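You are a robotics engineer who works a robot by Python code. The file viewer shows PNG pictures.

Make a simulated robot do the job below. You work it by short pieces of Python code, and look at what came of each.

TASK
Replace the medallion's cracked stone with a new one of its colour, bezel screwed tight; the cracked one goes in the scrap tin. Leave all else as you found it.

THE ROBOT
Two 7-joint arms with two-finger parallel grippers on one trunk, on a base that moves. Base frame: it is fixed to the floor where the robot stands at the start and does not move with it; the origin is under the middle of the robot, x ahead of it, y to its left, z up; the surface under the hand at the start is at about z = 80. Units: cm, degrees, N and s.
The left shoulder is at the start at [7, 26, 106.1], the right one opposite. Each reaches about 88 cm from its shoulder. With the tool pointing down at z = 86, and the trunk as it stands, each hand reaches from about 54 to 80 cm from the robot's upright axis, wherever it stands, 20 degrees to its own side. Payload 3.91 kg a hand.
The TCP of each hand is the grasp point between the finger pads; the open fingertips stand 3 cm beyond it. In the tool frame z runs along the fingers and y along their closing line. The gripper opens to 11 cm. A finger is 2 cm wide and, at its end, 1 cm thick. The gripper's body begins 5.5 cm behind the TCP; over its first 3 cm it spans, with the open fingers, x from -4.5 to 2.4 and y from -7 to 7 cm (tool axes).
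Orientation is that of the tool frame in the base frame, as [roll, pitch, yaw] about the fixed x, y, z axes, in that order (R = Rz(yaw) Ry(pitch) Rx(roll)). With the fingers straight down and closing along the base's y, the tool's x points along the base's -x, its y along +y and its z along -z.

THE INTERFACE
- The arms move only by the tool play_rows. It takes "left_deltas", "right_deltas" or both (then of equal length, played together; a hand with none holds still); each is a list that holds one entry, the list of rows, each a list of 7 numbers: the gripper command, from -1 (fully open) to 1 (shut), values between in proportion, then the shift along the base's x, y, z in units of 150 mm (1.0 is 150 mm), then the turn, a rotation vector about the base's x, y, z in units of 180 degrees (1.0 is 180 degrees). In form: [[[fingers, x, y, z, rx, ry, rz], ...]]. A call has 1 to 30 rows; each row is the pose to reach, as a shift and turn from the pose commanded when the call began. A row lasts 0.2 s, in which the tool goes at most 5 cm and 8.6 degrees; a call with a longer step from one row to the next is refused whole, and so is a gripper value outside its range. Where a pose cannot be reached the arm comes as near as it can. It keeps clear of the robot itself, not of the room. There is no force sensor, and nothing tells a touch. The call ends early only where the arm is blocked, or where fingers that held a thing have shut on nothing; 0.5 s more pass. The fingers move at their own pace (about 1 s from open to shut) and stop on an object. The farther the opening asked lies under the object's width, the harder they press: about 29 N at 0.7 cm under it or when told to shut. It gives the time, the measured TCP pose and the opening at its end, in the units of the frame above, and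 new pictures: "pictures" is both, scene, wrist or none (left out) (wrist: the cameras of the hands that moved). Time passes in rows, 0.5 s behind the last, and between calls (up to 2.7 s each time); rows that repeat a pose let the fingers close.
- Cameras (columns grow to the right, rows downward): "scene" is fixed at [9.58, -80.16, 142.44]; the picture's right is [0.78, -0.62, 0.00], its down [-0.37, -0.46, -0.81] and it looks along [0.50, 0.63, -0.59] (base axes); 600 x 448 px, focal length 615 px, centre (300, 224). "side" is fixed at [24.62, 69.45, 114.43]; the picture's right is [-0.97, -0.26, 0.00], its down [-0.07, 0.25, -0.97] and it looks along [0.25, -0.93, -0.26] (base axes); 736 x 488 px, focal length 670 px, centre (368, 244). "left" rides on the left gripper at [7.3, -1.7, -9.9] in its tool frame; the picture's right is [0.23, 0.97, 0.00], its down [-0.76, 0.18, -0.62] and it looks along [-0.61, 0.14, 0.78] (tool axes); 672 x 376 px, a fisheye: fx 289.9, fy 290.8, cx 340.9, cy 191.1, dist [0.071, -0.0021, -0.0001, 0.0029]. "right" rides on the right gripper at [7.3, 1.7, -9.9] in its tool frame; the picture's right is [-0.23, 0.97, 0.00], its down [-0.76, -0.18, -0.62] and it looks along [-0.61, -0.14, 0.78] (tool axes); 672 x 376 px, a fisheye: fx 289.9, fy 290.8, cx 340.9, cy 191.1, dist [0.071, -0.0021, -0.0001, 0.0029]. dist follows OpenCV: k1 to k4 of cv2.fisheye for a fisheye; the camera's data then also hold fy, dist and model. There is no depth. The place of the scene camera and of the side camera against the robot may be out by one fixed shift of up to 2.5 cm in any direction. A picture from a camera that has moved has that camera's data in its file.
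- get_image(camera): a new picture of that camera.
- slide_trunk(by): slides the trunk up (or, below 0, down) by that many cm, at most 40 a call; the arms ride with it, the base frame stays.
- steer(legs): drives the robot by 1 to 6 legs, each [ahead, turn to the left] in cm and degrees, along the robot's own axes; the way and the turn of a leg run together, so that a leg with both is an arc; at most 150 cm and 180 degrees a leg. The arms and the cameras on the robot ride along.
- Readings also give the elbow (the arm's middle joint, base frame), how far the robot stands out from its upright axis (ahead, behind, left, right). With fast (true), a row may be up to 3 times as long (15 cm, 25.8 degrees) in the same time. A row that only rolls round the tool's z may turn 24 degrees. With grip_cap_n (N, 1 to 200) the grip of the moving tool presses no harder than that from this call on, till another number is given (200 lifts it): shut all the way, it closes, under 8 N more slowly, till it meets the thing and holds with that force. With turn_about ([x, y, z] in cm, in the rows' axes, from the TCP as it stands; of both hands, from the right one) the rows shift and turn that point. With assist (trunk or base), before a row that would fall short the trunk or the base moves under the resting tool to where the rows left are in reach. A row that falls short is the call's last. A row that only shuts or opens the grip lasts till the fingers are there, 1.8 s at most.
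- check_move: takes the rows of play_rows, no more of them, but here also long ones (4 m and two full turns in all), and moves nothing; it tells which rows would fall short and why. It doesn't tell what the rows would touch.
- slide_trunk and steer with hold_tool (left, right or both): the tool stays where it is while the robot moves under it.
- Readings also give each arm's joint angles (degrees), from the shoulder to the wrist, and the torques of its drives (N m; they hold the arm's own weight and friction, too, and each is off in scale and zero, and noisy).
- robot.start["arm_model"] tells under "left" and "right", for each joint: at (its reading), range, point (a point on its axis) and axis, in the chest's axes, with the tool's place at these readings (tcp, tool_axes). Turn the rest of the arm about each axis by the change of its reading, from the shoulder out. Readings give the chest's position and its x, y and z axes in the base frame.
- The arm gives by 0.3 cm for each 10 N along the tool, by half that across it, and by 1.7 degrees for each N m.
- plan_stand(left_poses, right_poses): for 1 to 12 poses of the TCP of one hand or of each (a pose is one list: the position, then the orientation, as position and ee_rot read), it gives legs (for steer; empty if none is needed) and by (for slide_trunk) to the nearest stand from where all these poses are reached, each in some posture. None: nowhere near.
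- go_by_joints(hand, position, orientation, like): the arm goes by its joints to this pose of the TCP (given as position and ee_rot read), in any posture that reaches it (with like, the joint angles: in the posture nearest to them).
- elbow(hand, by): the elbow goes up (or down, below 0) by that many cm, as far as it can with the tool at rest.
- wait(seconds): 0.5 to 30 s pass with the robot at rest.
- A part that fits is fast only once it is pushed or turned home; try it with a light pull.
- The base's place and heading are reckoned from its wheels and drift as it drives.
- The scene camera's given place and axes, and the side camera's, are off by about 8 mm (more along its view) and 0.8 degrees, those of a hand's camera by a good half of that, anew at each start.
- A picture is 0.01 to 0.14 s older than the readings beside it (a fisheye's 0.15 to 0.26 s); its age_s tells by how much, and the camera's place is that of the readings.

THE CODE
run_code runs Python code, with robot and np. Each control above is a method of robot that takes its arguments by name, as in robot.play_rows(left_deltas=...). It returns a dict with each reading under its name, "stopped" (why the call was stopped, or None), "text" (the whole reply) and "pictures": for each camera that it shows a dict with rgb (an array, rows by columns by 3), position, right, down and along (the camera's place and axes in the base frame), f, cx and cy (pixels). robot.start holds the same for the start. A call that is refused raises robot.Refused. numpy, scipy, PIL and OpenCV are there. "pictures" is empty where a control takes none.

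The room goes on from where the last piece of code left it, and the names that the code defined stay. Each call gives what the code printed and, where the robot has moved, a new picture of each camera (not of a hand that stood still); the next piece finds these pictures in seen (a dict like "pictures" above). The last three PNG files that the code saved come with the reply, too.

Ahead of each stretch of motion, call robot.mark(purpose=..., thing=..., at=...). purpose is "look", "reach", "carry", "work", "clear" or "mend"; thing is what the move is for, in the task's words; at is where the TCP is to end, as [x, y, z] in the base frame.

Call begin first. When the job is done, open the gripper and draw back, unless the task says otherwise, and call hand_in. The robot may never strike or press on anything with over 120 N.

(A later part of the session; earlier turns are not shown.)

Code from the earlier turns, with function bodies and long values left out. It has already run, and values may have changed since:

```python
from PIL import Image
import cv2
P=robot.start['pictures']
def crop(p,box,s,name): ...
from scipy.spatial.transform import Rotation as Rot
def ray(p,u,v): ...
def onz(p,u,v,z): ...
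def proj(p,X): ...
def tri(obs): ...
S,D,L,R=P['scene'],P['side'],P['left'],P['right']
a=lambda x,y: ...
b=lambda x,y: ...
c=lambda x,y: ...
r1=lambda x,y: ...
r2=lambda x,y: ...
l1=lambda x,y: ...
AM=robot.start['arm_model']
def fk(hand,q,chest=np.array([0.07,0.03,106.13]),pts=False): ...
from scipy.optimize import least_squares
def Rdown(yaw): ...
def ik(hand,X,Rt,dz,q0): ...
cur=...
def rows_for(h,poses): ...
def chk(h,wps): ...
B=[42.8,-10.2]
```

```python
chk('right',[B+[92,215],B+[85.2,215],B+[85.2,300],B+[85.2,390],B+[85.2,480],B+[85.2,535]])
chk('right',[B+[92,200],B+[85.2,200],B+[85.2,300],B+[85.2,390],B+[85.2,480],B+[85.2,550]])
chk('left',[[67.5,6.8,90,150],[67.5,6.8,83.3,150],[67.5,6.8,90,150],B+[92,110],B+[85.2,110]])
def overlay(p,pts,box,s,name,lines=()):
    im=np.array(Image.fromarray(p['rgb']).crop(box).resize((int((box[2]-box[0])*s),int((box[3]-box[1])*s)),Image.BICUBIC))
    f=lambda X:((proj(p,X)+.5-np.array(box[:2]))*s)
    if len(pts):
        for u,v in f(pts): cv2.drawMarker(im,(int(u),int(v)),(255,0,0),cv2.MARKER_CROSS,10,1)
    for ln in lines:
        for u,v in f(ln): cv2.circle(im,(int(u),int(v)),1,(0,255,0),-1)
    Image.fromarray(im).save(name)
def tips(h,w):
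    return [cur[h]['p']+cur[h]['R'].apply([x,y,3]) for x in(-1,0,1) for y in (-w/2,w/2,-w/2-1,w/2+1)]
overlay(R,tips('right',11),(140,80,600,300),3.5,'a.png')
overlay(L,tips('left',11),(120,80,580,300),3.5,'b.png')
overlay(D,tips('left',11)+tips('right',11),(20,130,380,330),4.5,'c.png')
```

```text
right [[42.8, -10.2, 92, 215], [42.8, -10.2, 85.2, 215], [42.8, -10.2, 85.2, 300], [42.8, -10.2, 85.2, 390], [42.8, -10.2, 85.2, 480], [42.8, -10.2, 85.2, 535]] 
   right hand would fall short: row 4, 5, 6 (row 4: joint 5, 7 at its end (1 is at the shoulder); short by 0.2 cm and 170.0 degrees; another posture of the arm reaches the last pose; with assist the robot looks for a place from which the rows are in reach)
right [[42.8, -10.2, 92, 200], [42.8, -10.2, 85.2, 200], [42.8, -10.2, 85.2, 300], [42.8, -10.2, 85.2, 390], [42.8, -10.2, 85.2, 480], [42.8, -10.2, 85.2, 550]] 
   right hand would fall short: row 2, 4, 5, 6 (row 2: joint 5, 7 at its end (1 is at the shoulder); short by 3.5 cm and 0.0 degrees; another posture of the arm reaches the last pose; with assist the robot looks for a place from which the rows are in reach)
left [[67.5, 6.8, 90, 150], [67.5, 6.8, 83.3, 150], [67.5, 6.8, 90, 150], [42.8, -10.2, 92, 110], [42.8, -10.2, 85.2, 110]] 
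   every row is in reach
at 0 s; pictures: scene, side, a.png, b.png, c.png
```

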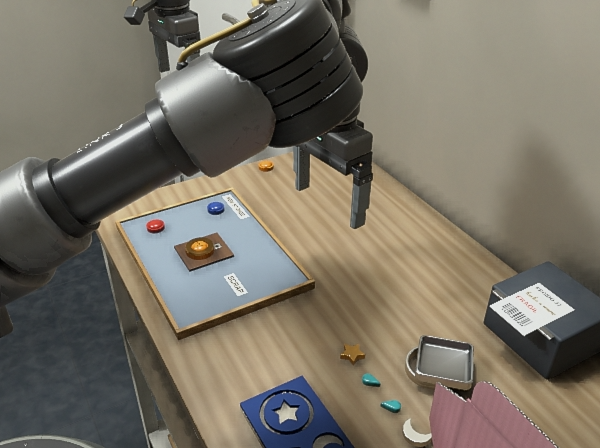

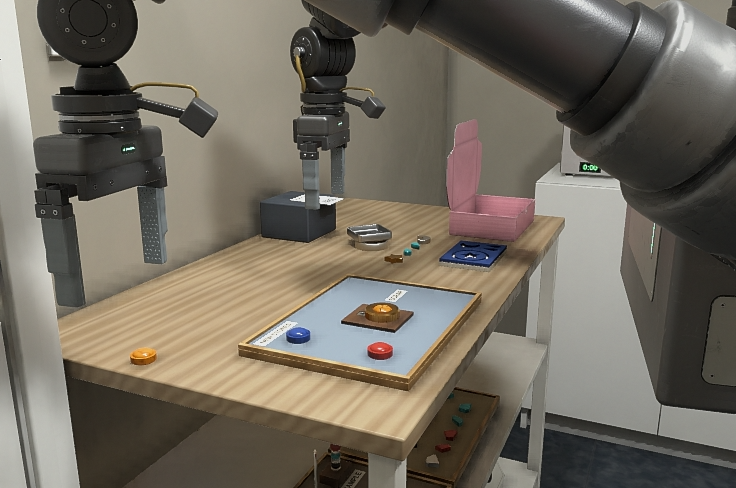

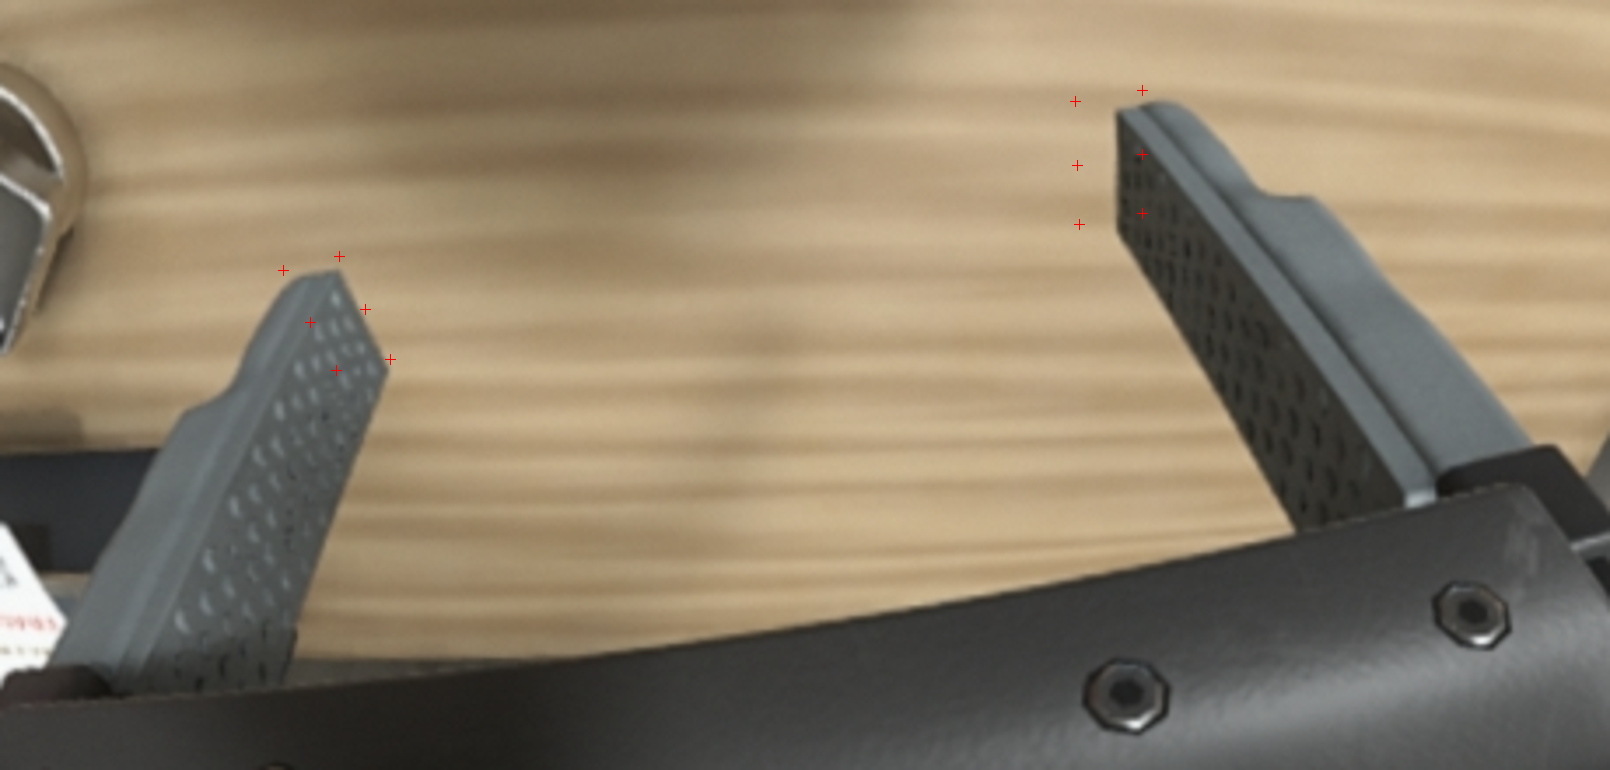

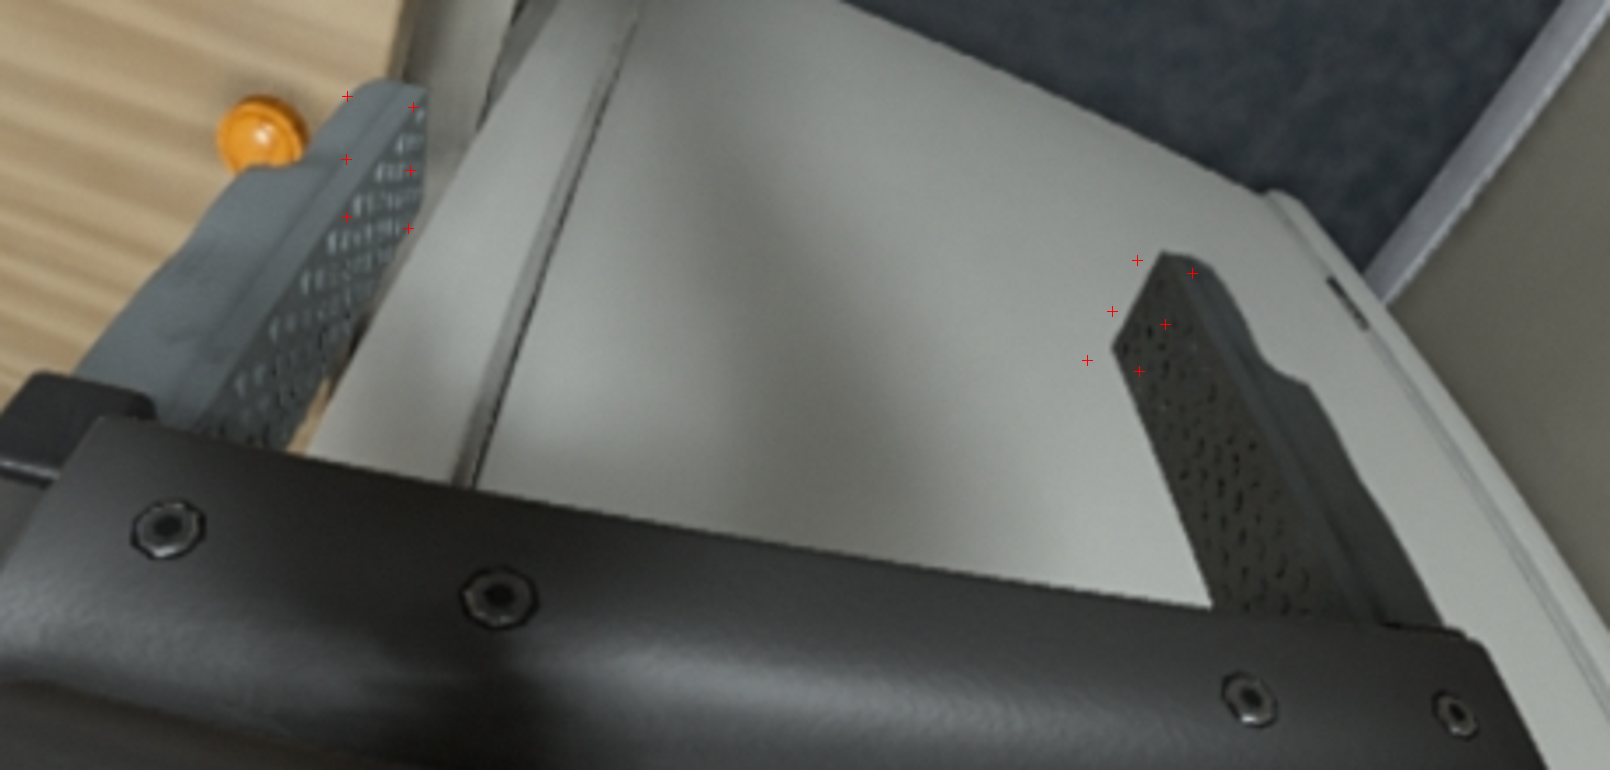

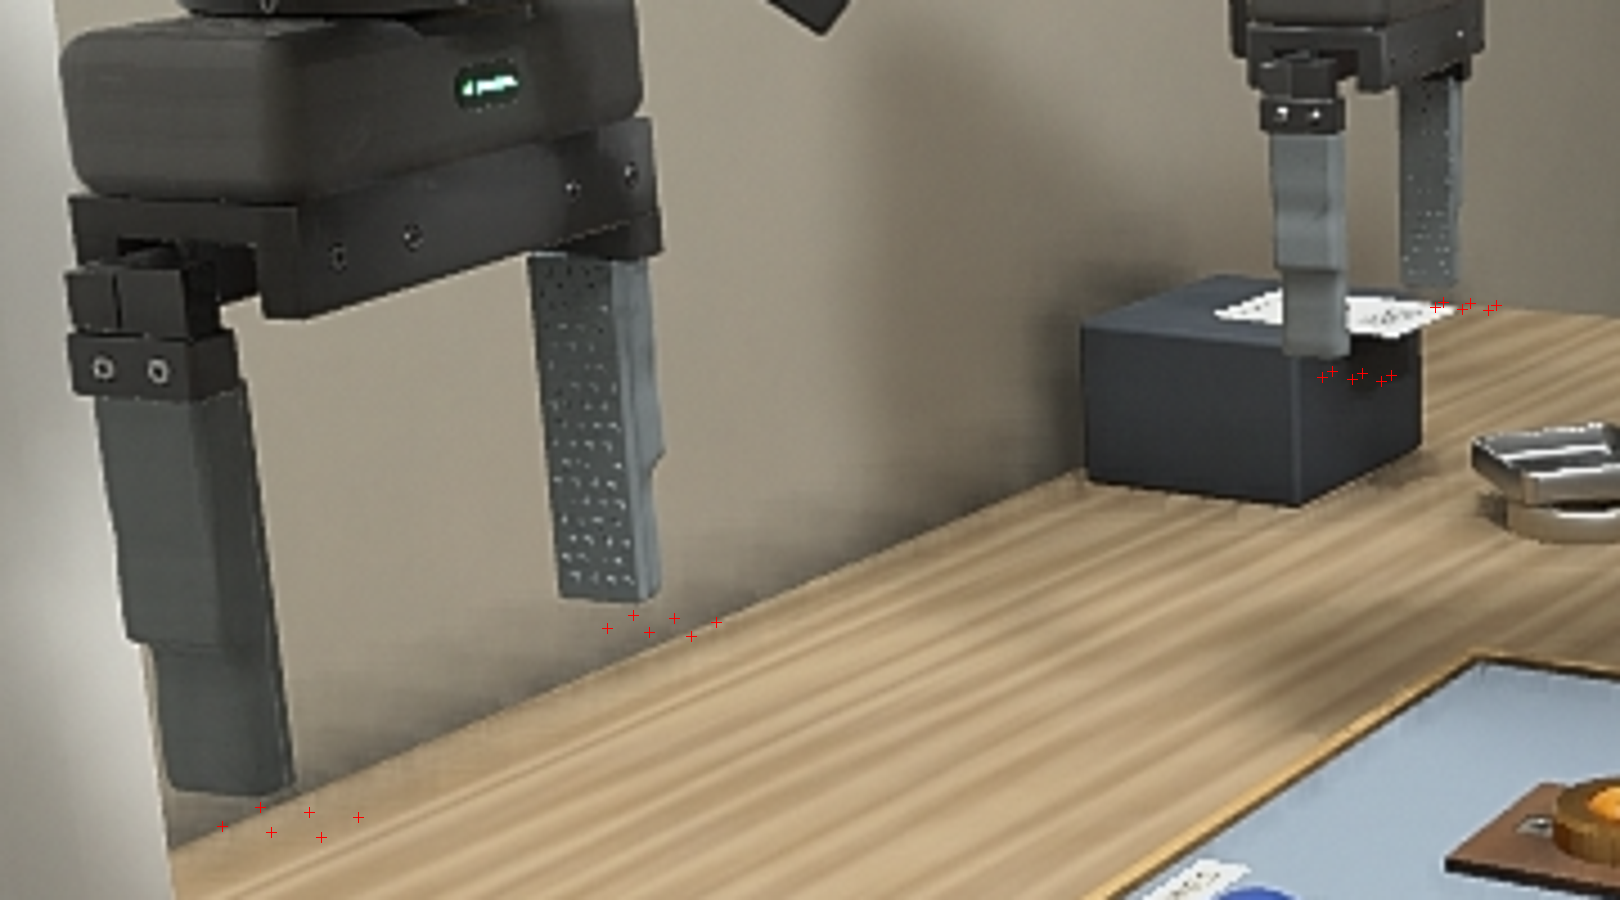

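```python
cmd={h:np.r_[robot.start[h+'_position'],180.0,11.0] for h in ('left','right')}  # x,y,z,yaw,width
LOG=[('start',robot.start,P)]
def mkrows(h,st):
    c0=cmd[h]
    return [[[float(np.clip(1-2*s[4]/11,-1,1))]+[float(x) for x in (s[:3]-c0[:3])/15]+[0.,0.,float((s[3]-c0[3])/180)] for s in st]]
from scipy.interpolate import PchipInterpolator
def path(h,wps,v=3.5,w=8.0,n=None,nmin=2):
    W=np.array([cmd[h]]+[np.array(x,float) for x in wps])
    d=np.maximum(np.maximum(np.linalg.norm(np.diff(W[:,:3],axis=0),axis=1)/v,np.abs(np.diff(W[:,3]))/w),.3)
    s=np.r_[0,np.cumsum(d)];f=PchipInterpolator(s/s[-1],W)
    def mk(n):
        t=np.arange(n)+.5; k=min(3,n/2); sp=np.minimum(1,np.minimum(t,n-t)/k); return f(np.clip(np.cumsum(sp)/sp.sum(),0,1))
    if n: return mk(n)
    for n in range(nmin,200):
        st=mk(n);dd=np.diff(np.vstack([W[0],st]),axis=0)
        if np.linalg.norm(dd[:,:3],axis=1).max()<=v and np.abs(dd[:,3]).max()<=w: return st
def show(r,hs=('left','right')):
    print('t',r['time_s'],'stopped',r['stopped'],'chest',r['chest position'])
    for h in hs: print(' ',h,r[h+'_position'],r[h+'_ee_rot'],'w',r[h+'_width'],'cmd',cmd[h].round(2),'\n    q',r[h+'_joint angles'],'tq',r[h+'_joint torques'])
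def check(**st):
    print(robot.check_move(**{h+'_deltas':mkrows(h,s) for h,s in st.items()})['text'])
def play(left=None,right=None,**kw):
    global last
    st={h:np.array(s,float) for h,s in (('left',left),('right',right)) if s is not None}
    r=robot.play_rows(**{h+'_deltas':mkrows(h,s) for h,s in st.items()},**kw)
    for h,s in st.items(): cmd[h]=s[-1].copy()
    show(r,st.keys()); last=r
    if r['stopped']: print(r['text'])
    return r
def snap(name,cams=('right','left','scene','side')):
    pics={}
    for cam in cams: pics.update(robot.get_image(camera=cam)['pictures'])
    LOG.append((name,last,pics)); V[name]=pics; RD[name]=last; CM[name]={h:cmd[h].copy() for h in cmd}; return pics
V={'start':P};RD={'start':robot.start};CM={'start':{h:cmd[h].copy() for h in cmd}}
check(right=np.array([B+[90,215,7],B+[85.2,215,7],B+[85.2,380,7],B+[85.2,535,7]]))
st=path('right',[B+[90,215,7]]);print(len(st));check(right=st)
robot.mark(purpose='reach',thing='bezel',at=[42.8,-10.2,85.1])
play(right=st)
p=snap('h1')
crop(p['right'],(180,20,520,260),4.5,'a.png')
```

```text
every row is in reach
10
every row is in reach
t 2.4 stopped None chest [0.03, -0.1, 106.12]
  right [42.72, -10.24, 90.0] [-179.6, 0.1, -144.8] w 7.1 cmd [ 42.8 -10.2  90.  215.    7. ] 
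    q [120.9, 14.7, -109.6, 120.7, -65.3, 19.9, 160.1] tq [16.06, -0.48, 6.28, -3.51, 0.2, 0.39, 0.16]
at 2 s; pictures: scene, right, side, a.png
```

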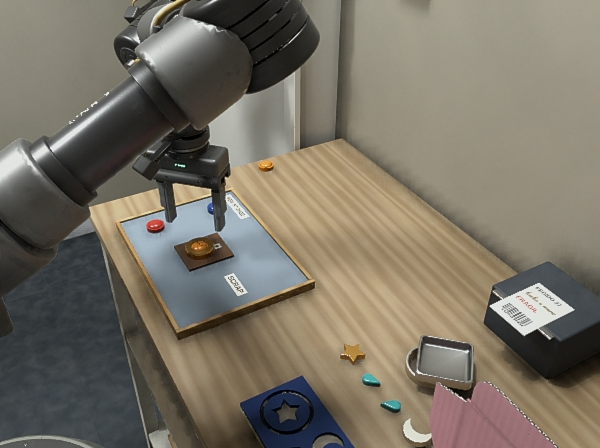

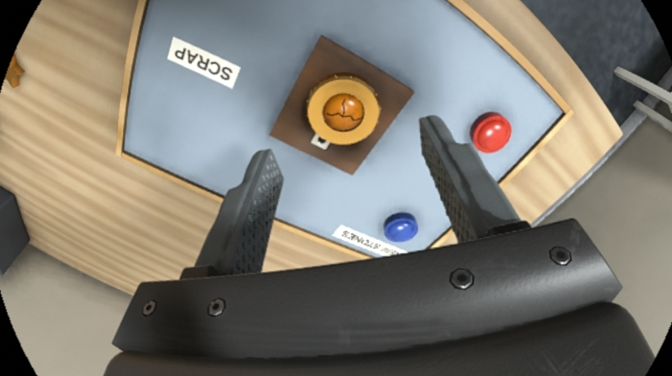

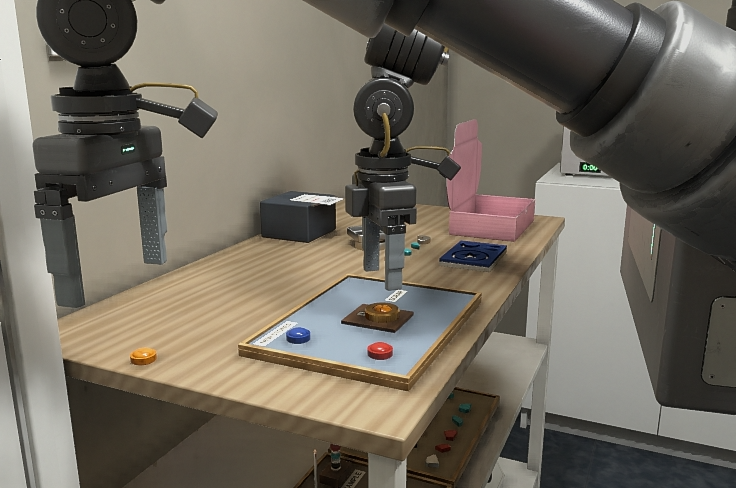

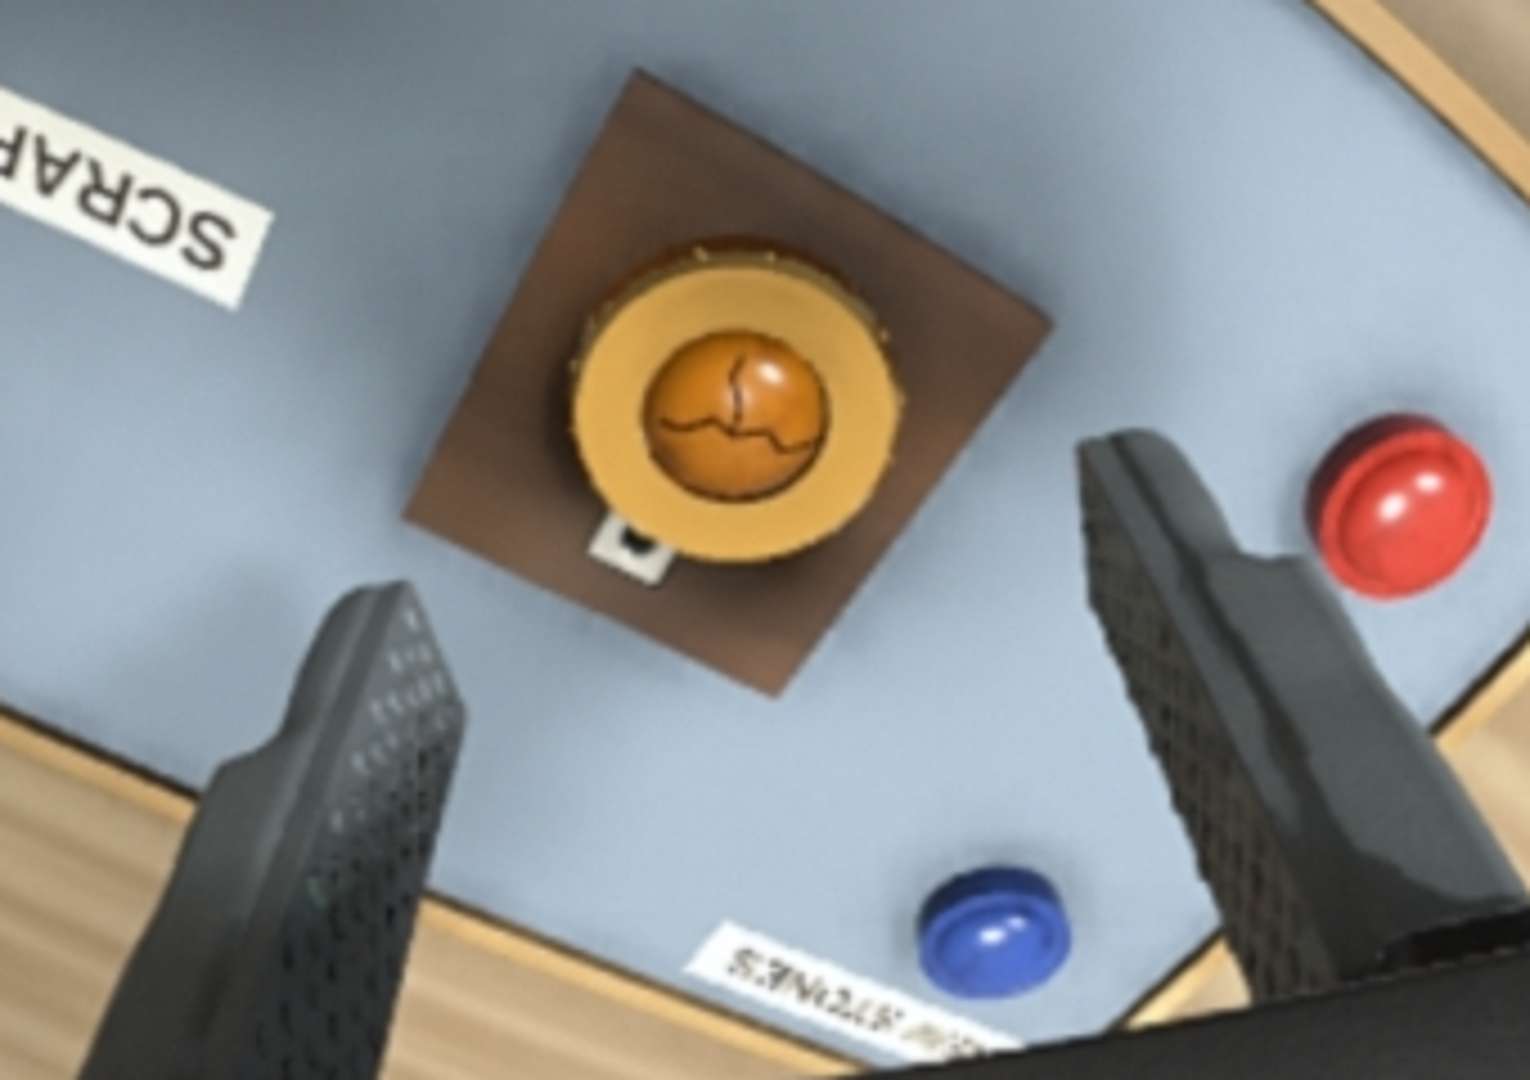

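```python
p=V['h1']
crop(p['right'],(0,0,672,280),2.5,'a.png')
crop(p['side'],(330,240,430,340),12,'b.png')
crop(p['scene'],(150,190,260,300),11,'c.png')
print({k:v for k,v in p['right'].items() if k!='rgb'})
```

```text
{'position': array([ 35.81, -13.03,  99.88]), 'right': array([-0.3728,  0.9279, -0.0035]), 'down': array([0.7238, 0.2932, 0.6246]), 'along': array([ 0.5806,  0.2303, -0.7809]), 'f': 289.9, 'cx': 340.9, 'cy': 191.1, 'fy': 290.8, 'dist': array([ 0.071 , -0.0021, -0.0001,  0.0029]), 'model': 'fisheye', 'age_s': 0.198}
at 2 s; pictures: a.png, b.png, c.png
```

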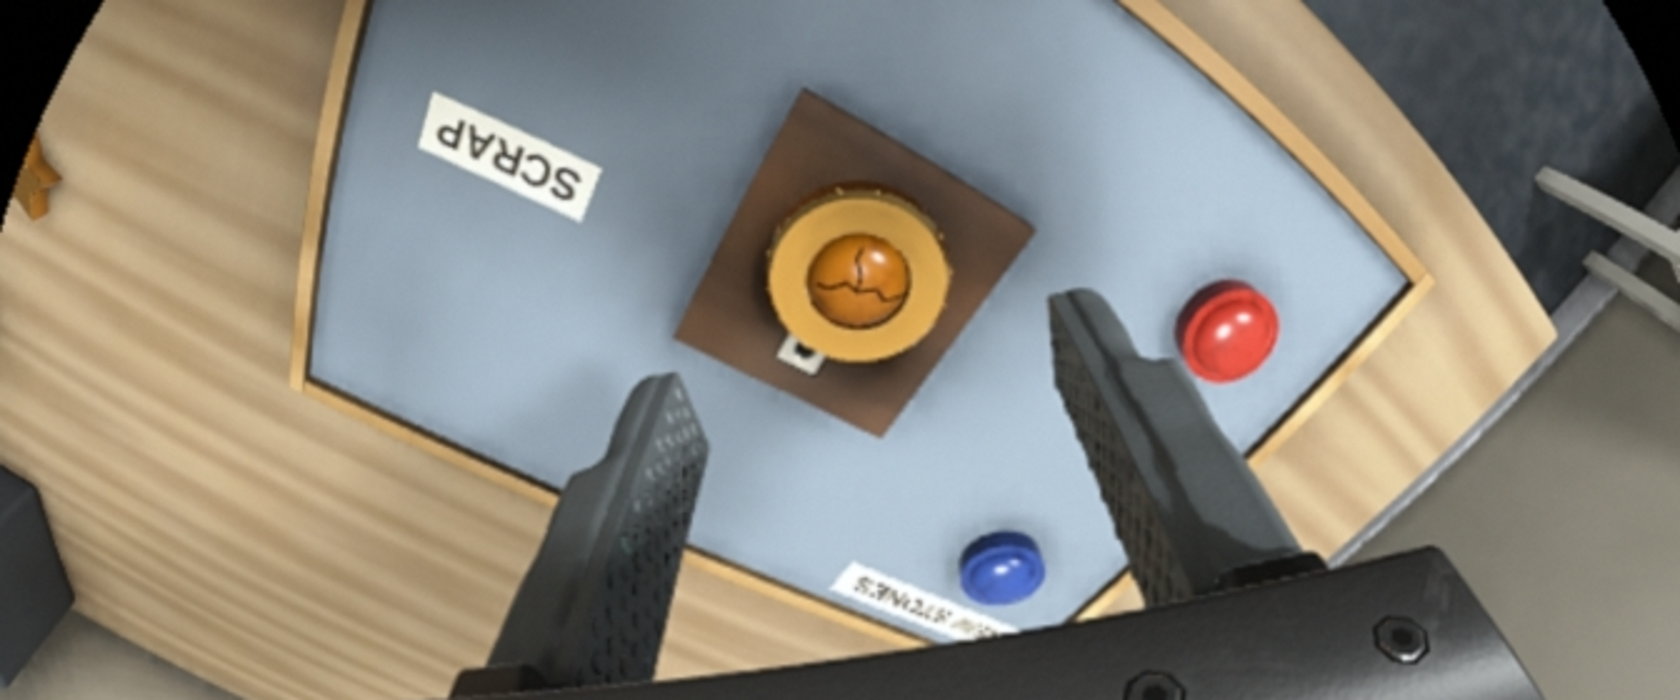

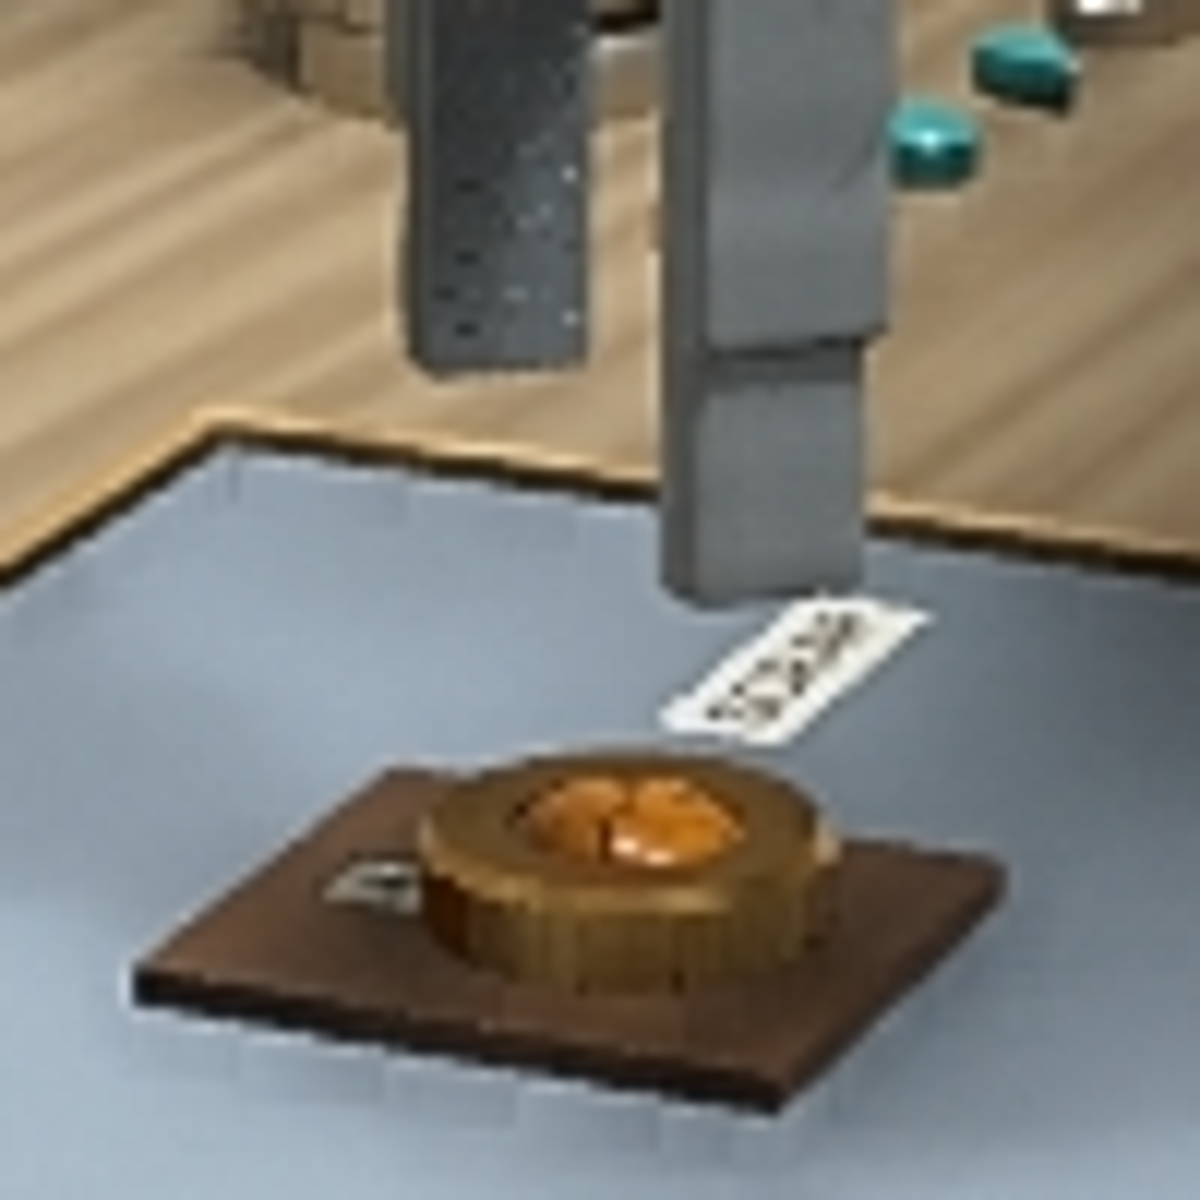

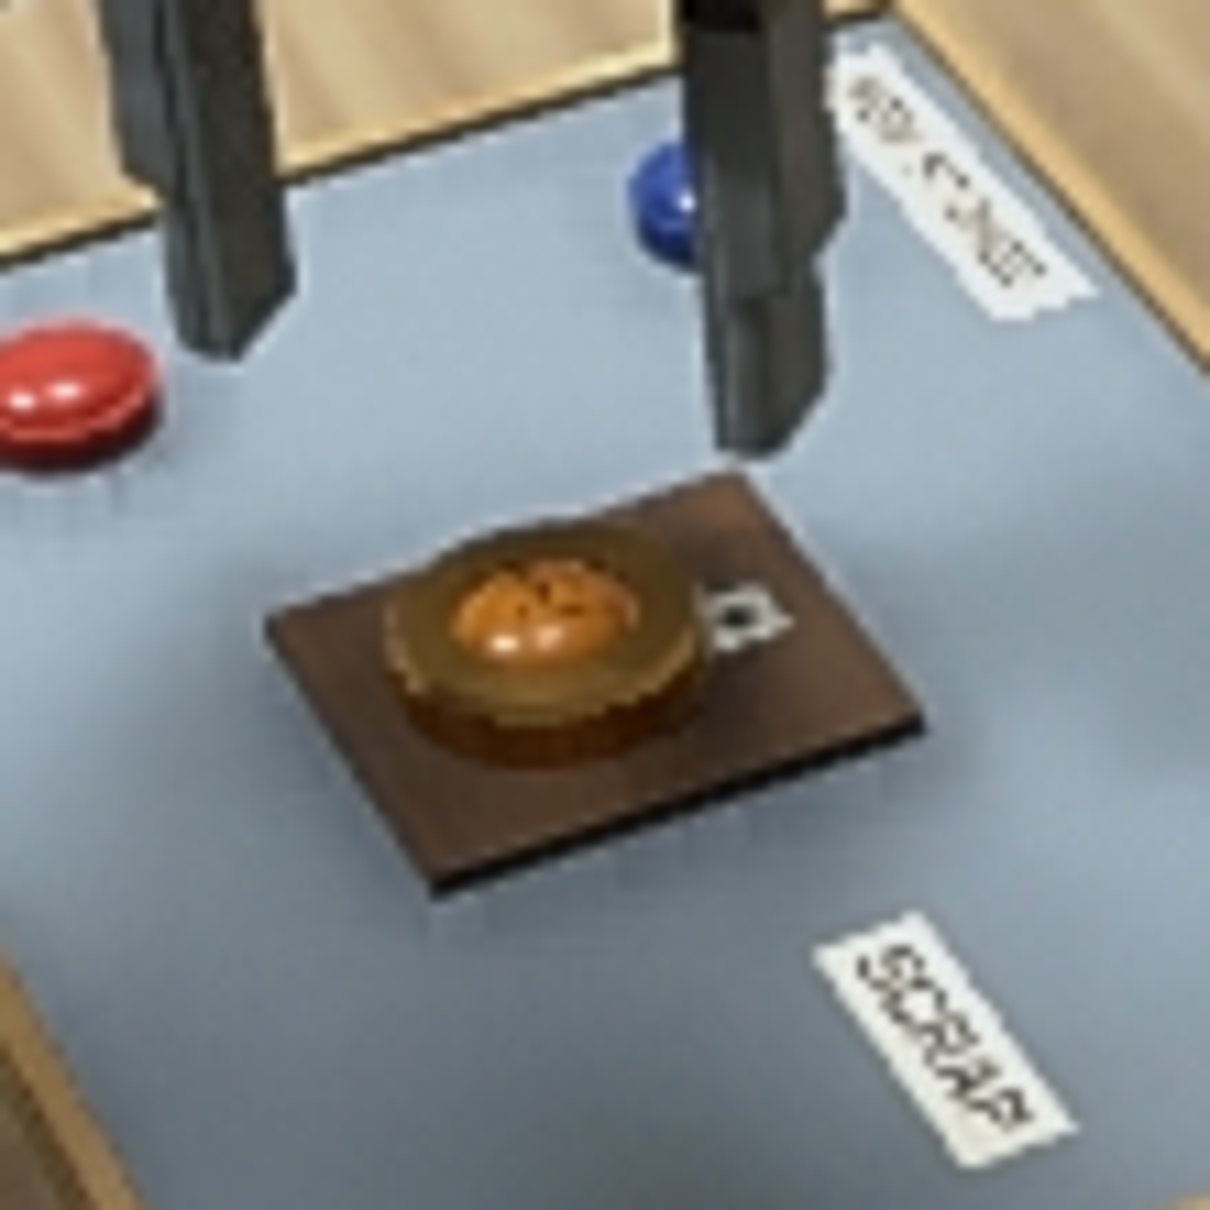

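```python
OBS=[]
def add(view,cam,x0,y0,s,d):
    for k,(u,v) in d.items(): OBS.append((view,cam,k,x0+u/s-.5,y0+v/s-.5))
F=lambda h,x,y:('f',h,x,y)
add('h1','right',180,20,4.5,{'p4':(637,68),'p1':(1056,325),'p2':(777,700),'p3':(402,517),'n4':(726,920),'n3':(683,968),
  F('right',1,-1):(409,580),F('right',-1,-1):(467,714),F('right',1,1):(1076,443),F('right',-1,1):(1088,597),'bz':(737,416)})
add('h1','right',0,0,2.5,{'s4':(433,92),'s1':(603,167),'s2':(583,222),'s3':(418,147),'c4':(290,387),'c2':(1435,281),'t1':(1557,335)})
add('h1','side',330,240,12,{'p2':(132,968),'p1':(780,1080),'p4':(1008,858),'p3':(390,765),'s2':(655,725),'s1':(775,745),'s4':(933,612),'s3':(815,592),'c4':(208,407),
  F('right',-1,-1):(425,378),F('right',1,-1):(585,364),F('right',-1,1):(664,590),'bz':(630,822)})
add('h1','scene',150,190,11,{'p1':(264,622),'p2':(738,466),'p3':(926,715),'p4':(434,882),'s1':(812,952),'s2':(915,910),'s3':(1078,1130),'s4':(968,1172),
  F('right',1,1):(240,360),F('right',-1,1):(297,290),F('right',1,-1):(718,448),'bz':(545,615)})
add('start','right',520,0,5,{'n1':(485,156),'n2':(470,236),'n3':(163,187),'n4':(177,98),'c1':(513,304),'am':(503,695)})
add('start','right',140,80,3.5,{F('right',1,-1):(339,270),F('right',-1,-1):(389,373),F('right',1,1):(1117,110),F('right',-1,1):(1118,232)})
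add('start','right',40,10,5,{'r1':(640,165)})
add('start','left',120,80,3.5,{F('left',1,-1):(427,89),F('left',-1,-1):(423,205),F('left',1,1):(1163,251),F('left',-1,1):(1112,349)})
add('start','left',100,0,5,{'n2':(231,49),'c1':(276,124),'am':(470,603)})
add('start','scene',110,140,5,{'n2':(598,269),'n1':(558,283),'n3':(700,382),'n4':(660,397),'c1':(612,240),'c2':(30,410),'c3':(337,965),'c4':(1025,703),'am':(780,122)})
add('start','scene',230,310,4,{'r1':(490,168)})
add('start','side',230,210,5,{'n2':(110,668),'n1':(168,682),'n4':(340,566),'n3':(288,555),'c1':(43,667),'c2':(895,846),'c3':(1257,414),'r1':(820,237)})
add('start','side',290,380,5,{'t1':(568,305)})
add('start','side',20,130,4.5,{F('left',-1,-1):(560,597),F('left',1,-1):(642,603),F('right',-1,-1):(1401,284),F('right',1,-1):(1453,288)})
def tool0(view,h):
    r=RD[view]; return np.array(r[h+'_position'],float),Rot.from_euler('xyz',r[h+'_ee_rot'],degrees=True).as_matrix()
CAMT={}
for h in ('left','right'):
    t,Rm=tool0('start',h);q=P[h];CAMT[h]=(Rm.T@(q['position']-t),Rm.T@np.stack([q['right'],q['down'],q['along']],1))
rv=lambda x:Rot.from_rotvec(np.radians(x)).as_matrix()
SOL={}
def tool(view,h,s=None):
    s=SOL if s is None else s
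    t,Rm=tool0(view,h);d=s.get(('T',view,h),np.zeros(7))
    return t+d[:3],rv(d[3:6])@Rm,RD[view][h+'_width']+d[6]
def cam(view,c,s=None):
    s=SOL if s is None else s
    q=dict(V[view][c]);d=s[('C',c)]
    if c in CAMT:
        t,Rm,_=tool(view,c,s);o=t+Rm@(CAMT[c][0]+d[:3]);A=Rm@rv(d[3:6])@CAMT[c][1]
        q['fy']=q['fy']*(1+d[6])
    else:
        o=q['position']+d[:3]+s['shift'];A=rv(d[3:6])@np.stack([q['right'],q['down'],q['along']],1)
    q['f']=q['f']*(1+d[6])
    q['position']=o;q['right'],q['down'],q['along']=A.T;return q
def wp(view,k,s):
    if isinstance(k,tuple):
        t,Rm,w=tool(view,k[1],s);g=s['fg'];return t+Rm@np.array([k[2]*(1+g[0]),k[3]*(w/2+g[1]),3+g[2]])
    return s[('P',k)]
def BA(verbose=True,fs=0.004):
    global SOL
    s0={'shift':np.zeros(3),'fg':np.zeros(3)};sig={'shift':np.ones(3)*1.5,'fg':np.array([.05,.1,.03])}
    for c_ in ('left','right','scene','side'):
        s0[('C',c_)]=np.zeros(7);sig[('C',c_)]=np.array([.3]*3+[.35]*3+[fs]) if c_ in CAMT else np.array([.6]*3+[.6]*3+[fs])
    for view,c_,k,u,v in OBS:
        for h in ([c_] if c_ in CAMT else [])+([k[1]] if isinstance(k,tuple) else []):
            s0[('T',view,h)]=np.zeros(7);sig[('T',view,h)]=np.array([.04]*3+[.1]*3+[.04])
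        if not isinstance(k,tuple) and ('P',k) not in s0:
            s0[('P',k)]=tri([(V[o[0]][o[1]],o[3],o[4]) for o in OBS if o[2]==k])[0]
    for k in s0:
        if k in SOL: s0[k]=SOL[k]
    keys=list(s0);ix=np.cumsum([0]+[len(s0[k]) for k in keys])
    un=lambda x:{k:x[ix[i]:ix[i+1]] for i,k in enumerate(keys)}
    grp={}
    for o in OBS: grp.setdefault(o[:2],[]).append(o)
    def rep(s): return np.concatenate([proj(cam(*g,s),[wp(g[0],o[2],s) for o in os_])-np.array([o[3:] for o in os_]) for g,os_ in grp.items()])
    def f(x):
        s=un(x);res=[rep(s).ravel()/.5]+[s[k]/sig[k] for k in sig]
        for G in (['p1','p2','p3','p4'],['s1','s2','s3','s4','n1','n2','n3','n4'],['c1','c2','c3','c4']):
            z=np.array([s[('P',k)][2] for k in G]);res.append((z-z.mean())/.02)
        return np.concatenate(res)
    r=least_squares(f,np.concatenate([s0[k] for k in keys]),loss='soft_l1',f_scale=2,max_nfev=30)
    SOL=un(r.x);sd=un(np.sqrt(np.diag(np.linalg.pinv(r.jac.T@r.jac))))
    e=rep(SOL);print('rms',np.sqrt((e**2).mean()))
    for o,ee in zip([o for g in grp.values() for o in g],e):
        if np.abs(ee).max()>1.1: print('  big',o[:3],ee.round(1))
    if verbose:
        for k in keys: print(k,SOL[k].round(3 if k[0]=='C' else 2),sd[k].round(2))
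np.set_printoptions(suppress=True,linewidth=160)
BA()
```

```text
rms 0.2970488732184486
shift [-1.95 -0.04  0.58] [0.47 0.53 0.46]
fg [-0.04  0.13 -0.  ] [0.01 0.03 0.03]
('C', 'left') [-0.215 -0.262 -0.147  0.166 -0.187 -0.242 -0.   ] [0.08 0.07 0.1  0.21 0.25 0.16 0.  ]
('C', 'right') [-0.067 -0.246  0.479  0.166  0.071  0.089  0.001] [0.06 0.04 0.09 0.14 0.18 0.11 0.  ]
('C', 'scene') [-0.037 -0.675  0.176 -0.056  0.058  0.143 -0.002] [0.47 0.55 0.47 0.18 0.2  0.15 0.  ]
('C', 'side') [-0.229  0.666 -0.083  0.496  0.344  0.368 -0.002] [0.47 0.54 0.46 0.09 0.14 0.12 0.  ]
('T', 'h1', 'right') [ 0.03 -0.01 -0.    0.04 -0.03 -0.32 -0.01] [0.04 0.04 0.03 0.09 0.1  0.14 0.03]
('P', 'p4') [ 38.99 -13.38  81.59] [0.05 0.05 0.07]
('P', 'p1') [40.05 -6.67 81.59] [0.06 0.05 0.06]
('P', 'p2') [47.59 -7.8  81.59] [0.06 0.05 0.06]
('P', 'p3') [ 46.55 -14.54  81.58] [0.05 0.05 0.06]
('P', 'n4') [53.18 -6.56 81.13] [0.06 0.06 0.06]
('P', 'n3') [54.79 -6.83 81.14] [0.06 0.06 0.06]
('P', 'bz') [ 42.66 -10.51  82.78] [0.05 0.05 0.08]
('P', 's4') [ 41.91 -22.6   81.14] [0.06 0.07 0.06]
('P', 's1') [ 42.62 -17.59  81.14] [0.05 0.06 0.06]
('P', 's2') [ 44.24 -17.79  81.14] [0.05 0.06 0.06]
('P', 's3') [ 43.5  -22.86  81.14] [0.06 0.07 0.06]
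('P', 'c4') [ 52.83 -27.26  81.49] [0.08 0.09 0.06]
('P', 'c2') [35.59  5.65 81.48] [0.08 0.09 0.07]
('P', 't1') [34.07 14.95 79.72] [0.1  0.12 0.09]
('T', 'start', 'right') [-0.01  0.01 -0.01 -0.    0.05  0.17  0.01] [0.04 0.04 0.04 0.09 0.1  0.11 0.03]
('P', 'n1') [54.43  1.45 81.13] [0.07 0.09 0.06]
('P', 'n2') [56.06  1.22 81.15] [0.06 0.08 0.06]
('P', 'c1') [57.38  2.41 81.49] [0.07 0.08 0.06]
('P', 'am') [67.74  6.29 80.75] [0.09 0.09 0.11]
('P', 'r1') [ 48.19 -40.81  80.61] [0.08 0.1  0.1 ]
('T', 'start', 'left') [-0.01  0.    0.02  0.02  0.   -0.03  0.  ] [0.04 0.04 0.04 0.1  0.1  0.1  0.04]
('P', 'c3') [ 31.08 -23.93  81.49] [0.08 0.12 0.07]
at 2 s; pictures: none, as the robot has not moved
```

```python
def circ(c,r,z,n=60):
    t=np.linspace(0,2*np.pi,n,endpoint=False);return np.c_[c[0]+r*np.cos(t),c[1]+r*np.sin(t),np.full(n,z)]
BZ=SOL[('P','bz')]
ls=[circ(BZ,1.2,82.78),circ(BZ,2.15,82.78),circ(BZ,2.28,82.6),circ(BZ,2.28,81.75)]
overlay(cam('h1','right'),[BZ],(290,60,400,160),11,'a.png',ls)
overlay(cam('h1','side'),[BZ],(345,290,415,335),18,'b.png',ls)
overlay(cam('h1','scene'),[BZ],(175,228,230,268),20,'c.png',ls)
print('bail',tri([(cam('h1','right'),180+586/4.5-.5,20+553/4.5-.5),(cam('h1','scene'),150+793/11-.5,190+625/11-.5),(cam('h1','side'),330+365/12-.5,240+860/12-.5)]))
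print('bail',tri([(cam('h1','right'),180+656/4.5-.5,20+588/4.5-.5),(cam('h1','scene'),150+760/11-.5,190+585/11-.5),(cam('h1','side'),330+325/12-.5,240+893/12-.5)]))
```

```text
bail (array([ 46.1 , -11.65,  81.58]), [0.01, 0.03, 0.05])
bail (array([ 46.25, -10.47,  81.59]), [0.07, 0.05, 0.06])
at 2 s; pictures: a.png, b.png, c.png
```

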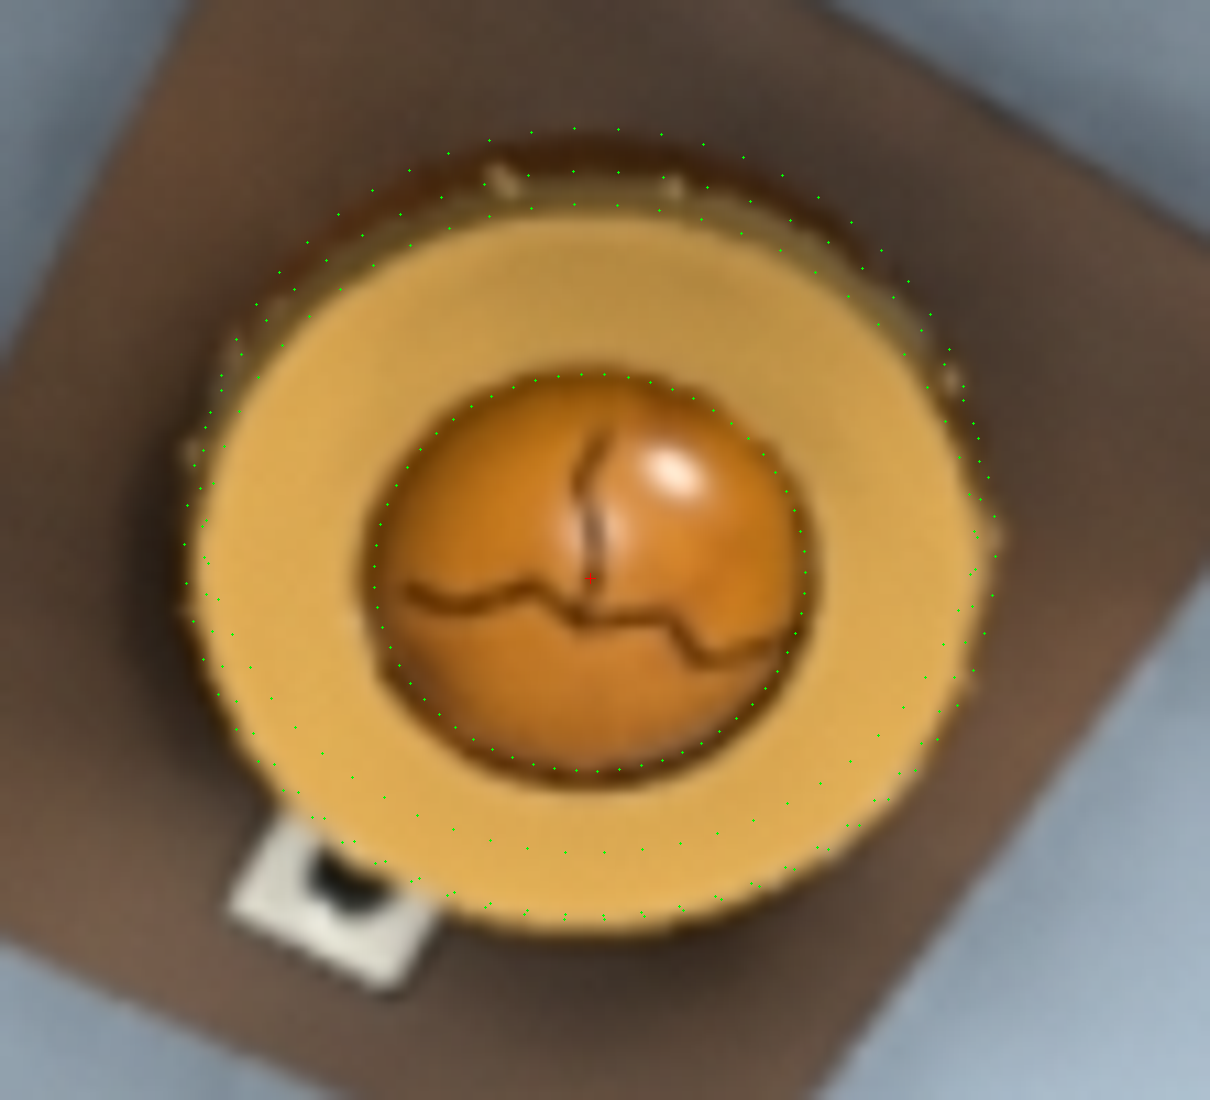

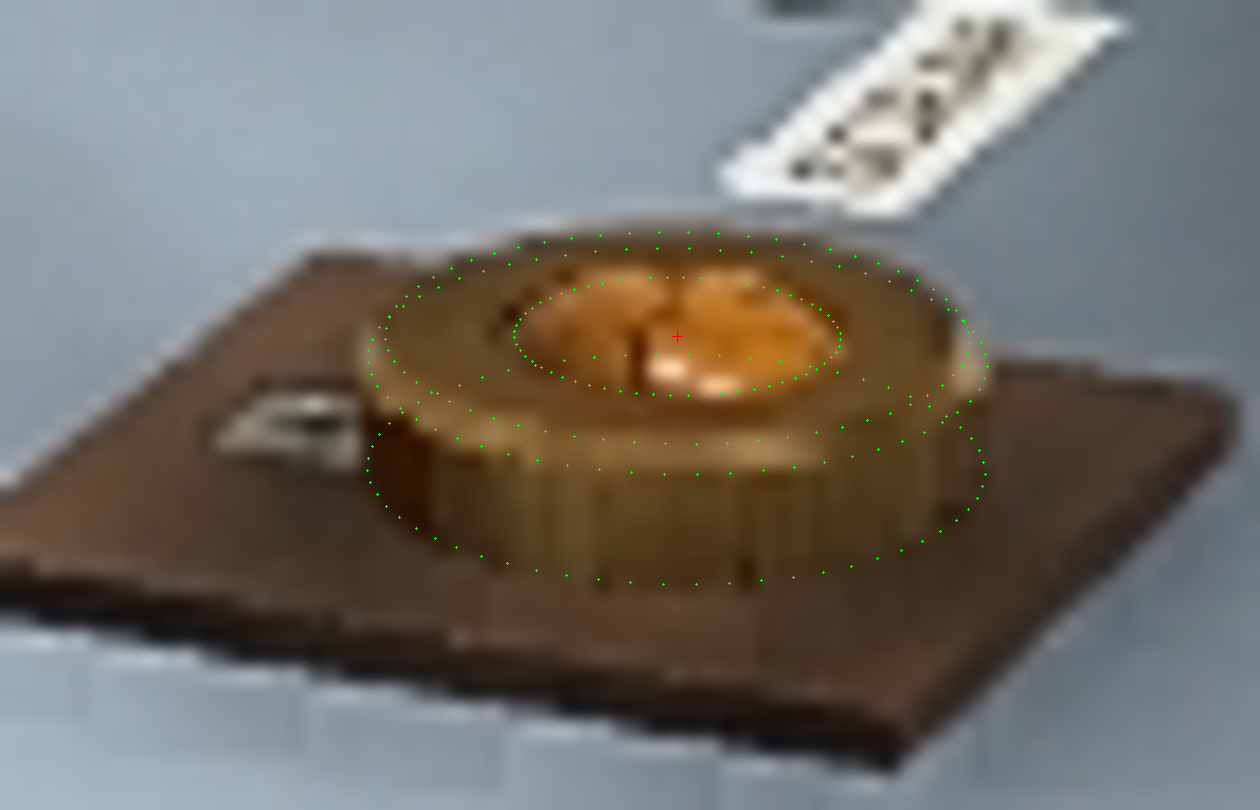

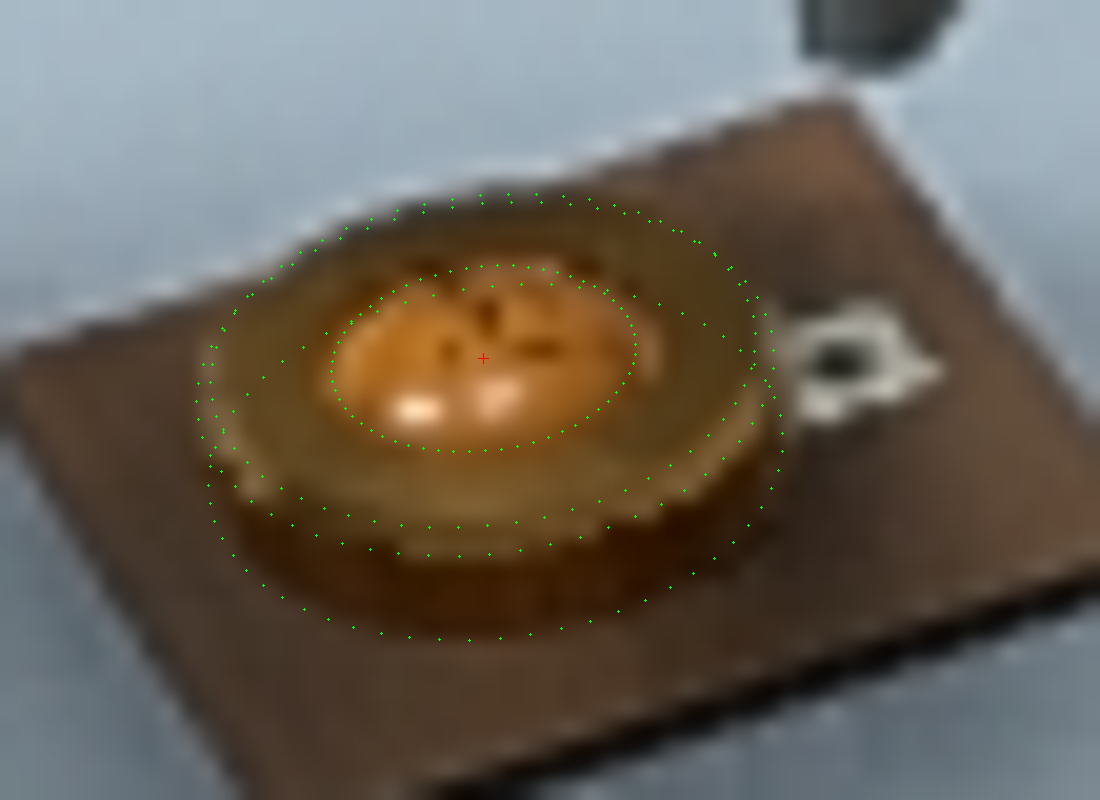

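```python
robot.mark(purpose='reach',thing='bezel',at=[42.7,-10.5,84.87])
play(right=path('right',[[42.73,-10.45,84.87,212,6.0]],v=2))
p=snap('g1')
def axisline(view,h,z0=1.0,z1=3.0):
    t,Rm,w=tool(view,h);return [t+Rm@np.array([0,0,z]) for z in (z0,z1)]
def ftips(view,h): return [wp(view,F(h,x,y),SOL) for x in (-1,1) for y in (-1,1)]
def three(view,h,pts,ls,hb=(260,80,450,220)):
    overlay(cam(view,h),pts,hb,7,'a.png',ls)
    overlay(cam(view,'side'),pts,(335,270,425,340),13,'b.png',ls)
    overlay(cam(view,'scene'),pts,(165,210,245,280),13,'c.png',ls)
ls=[circ(BZ,1.27,82.82),circ(BZ,2.15,82.82)]
three('g1','right',ftips('g1','right')+[SOL[('P','p%d'%i)] for i in (1,2,3,4)],ls)
```

```text
t 3.6 stopped None chest [0.02, -0.11, 106.13]
  right [42.85, -10.44, 84.79] [179.9, 0.0, -148.1] w 6.11 cmd [ 42.73 -10.45  84.87 212.     6.  ] 
    q [114.3, 14.1, -112.1, 120.6, -64.6, 12.7, 162.7] tq [16.3, -0.35, 6.45, -2.62, 0.34, 0.24, 0.19]
at 4 s; pictures: scene, right, side, a.png, b.png, c.png
```

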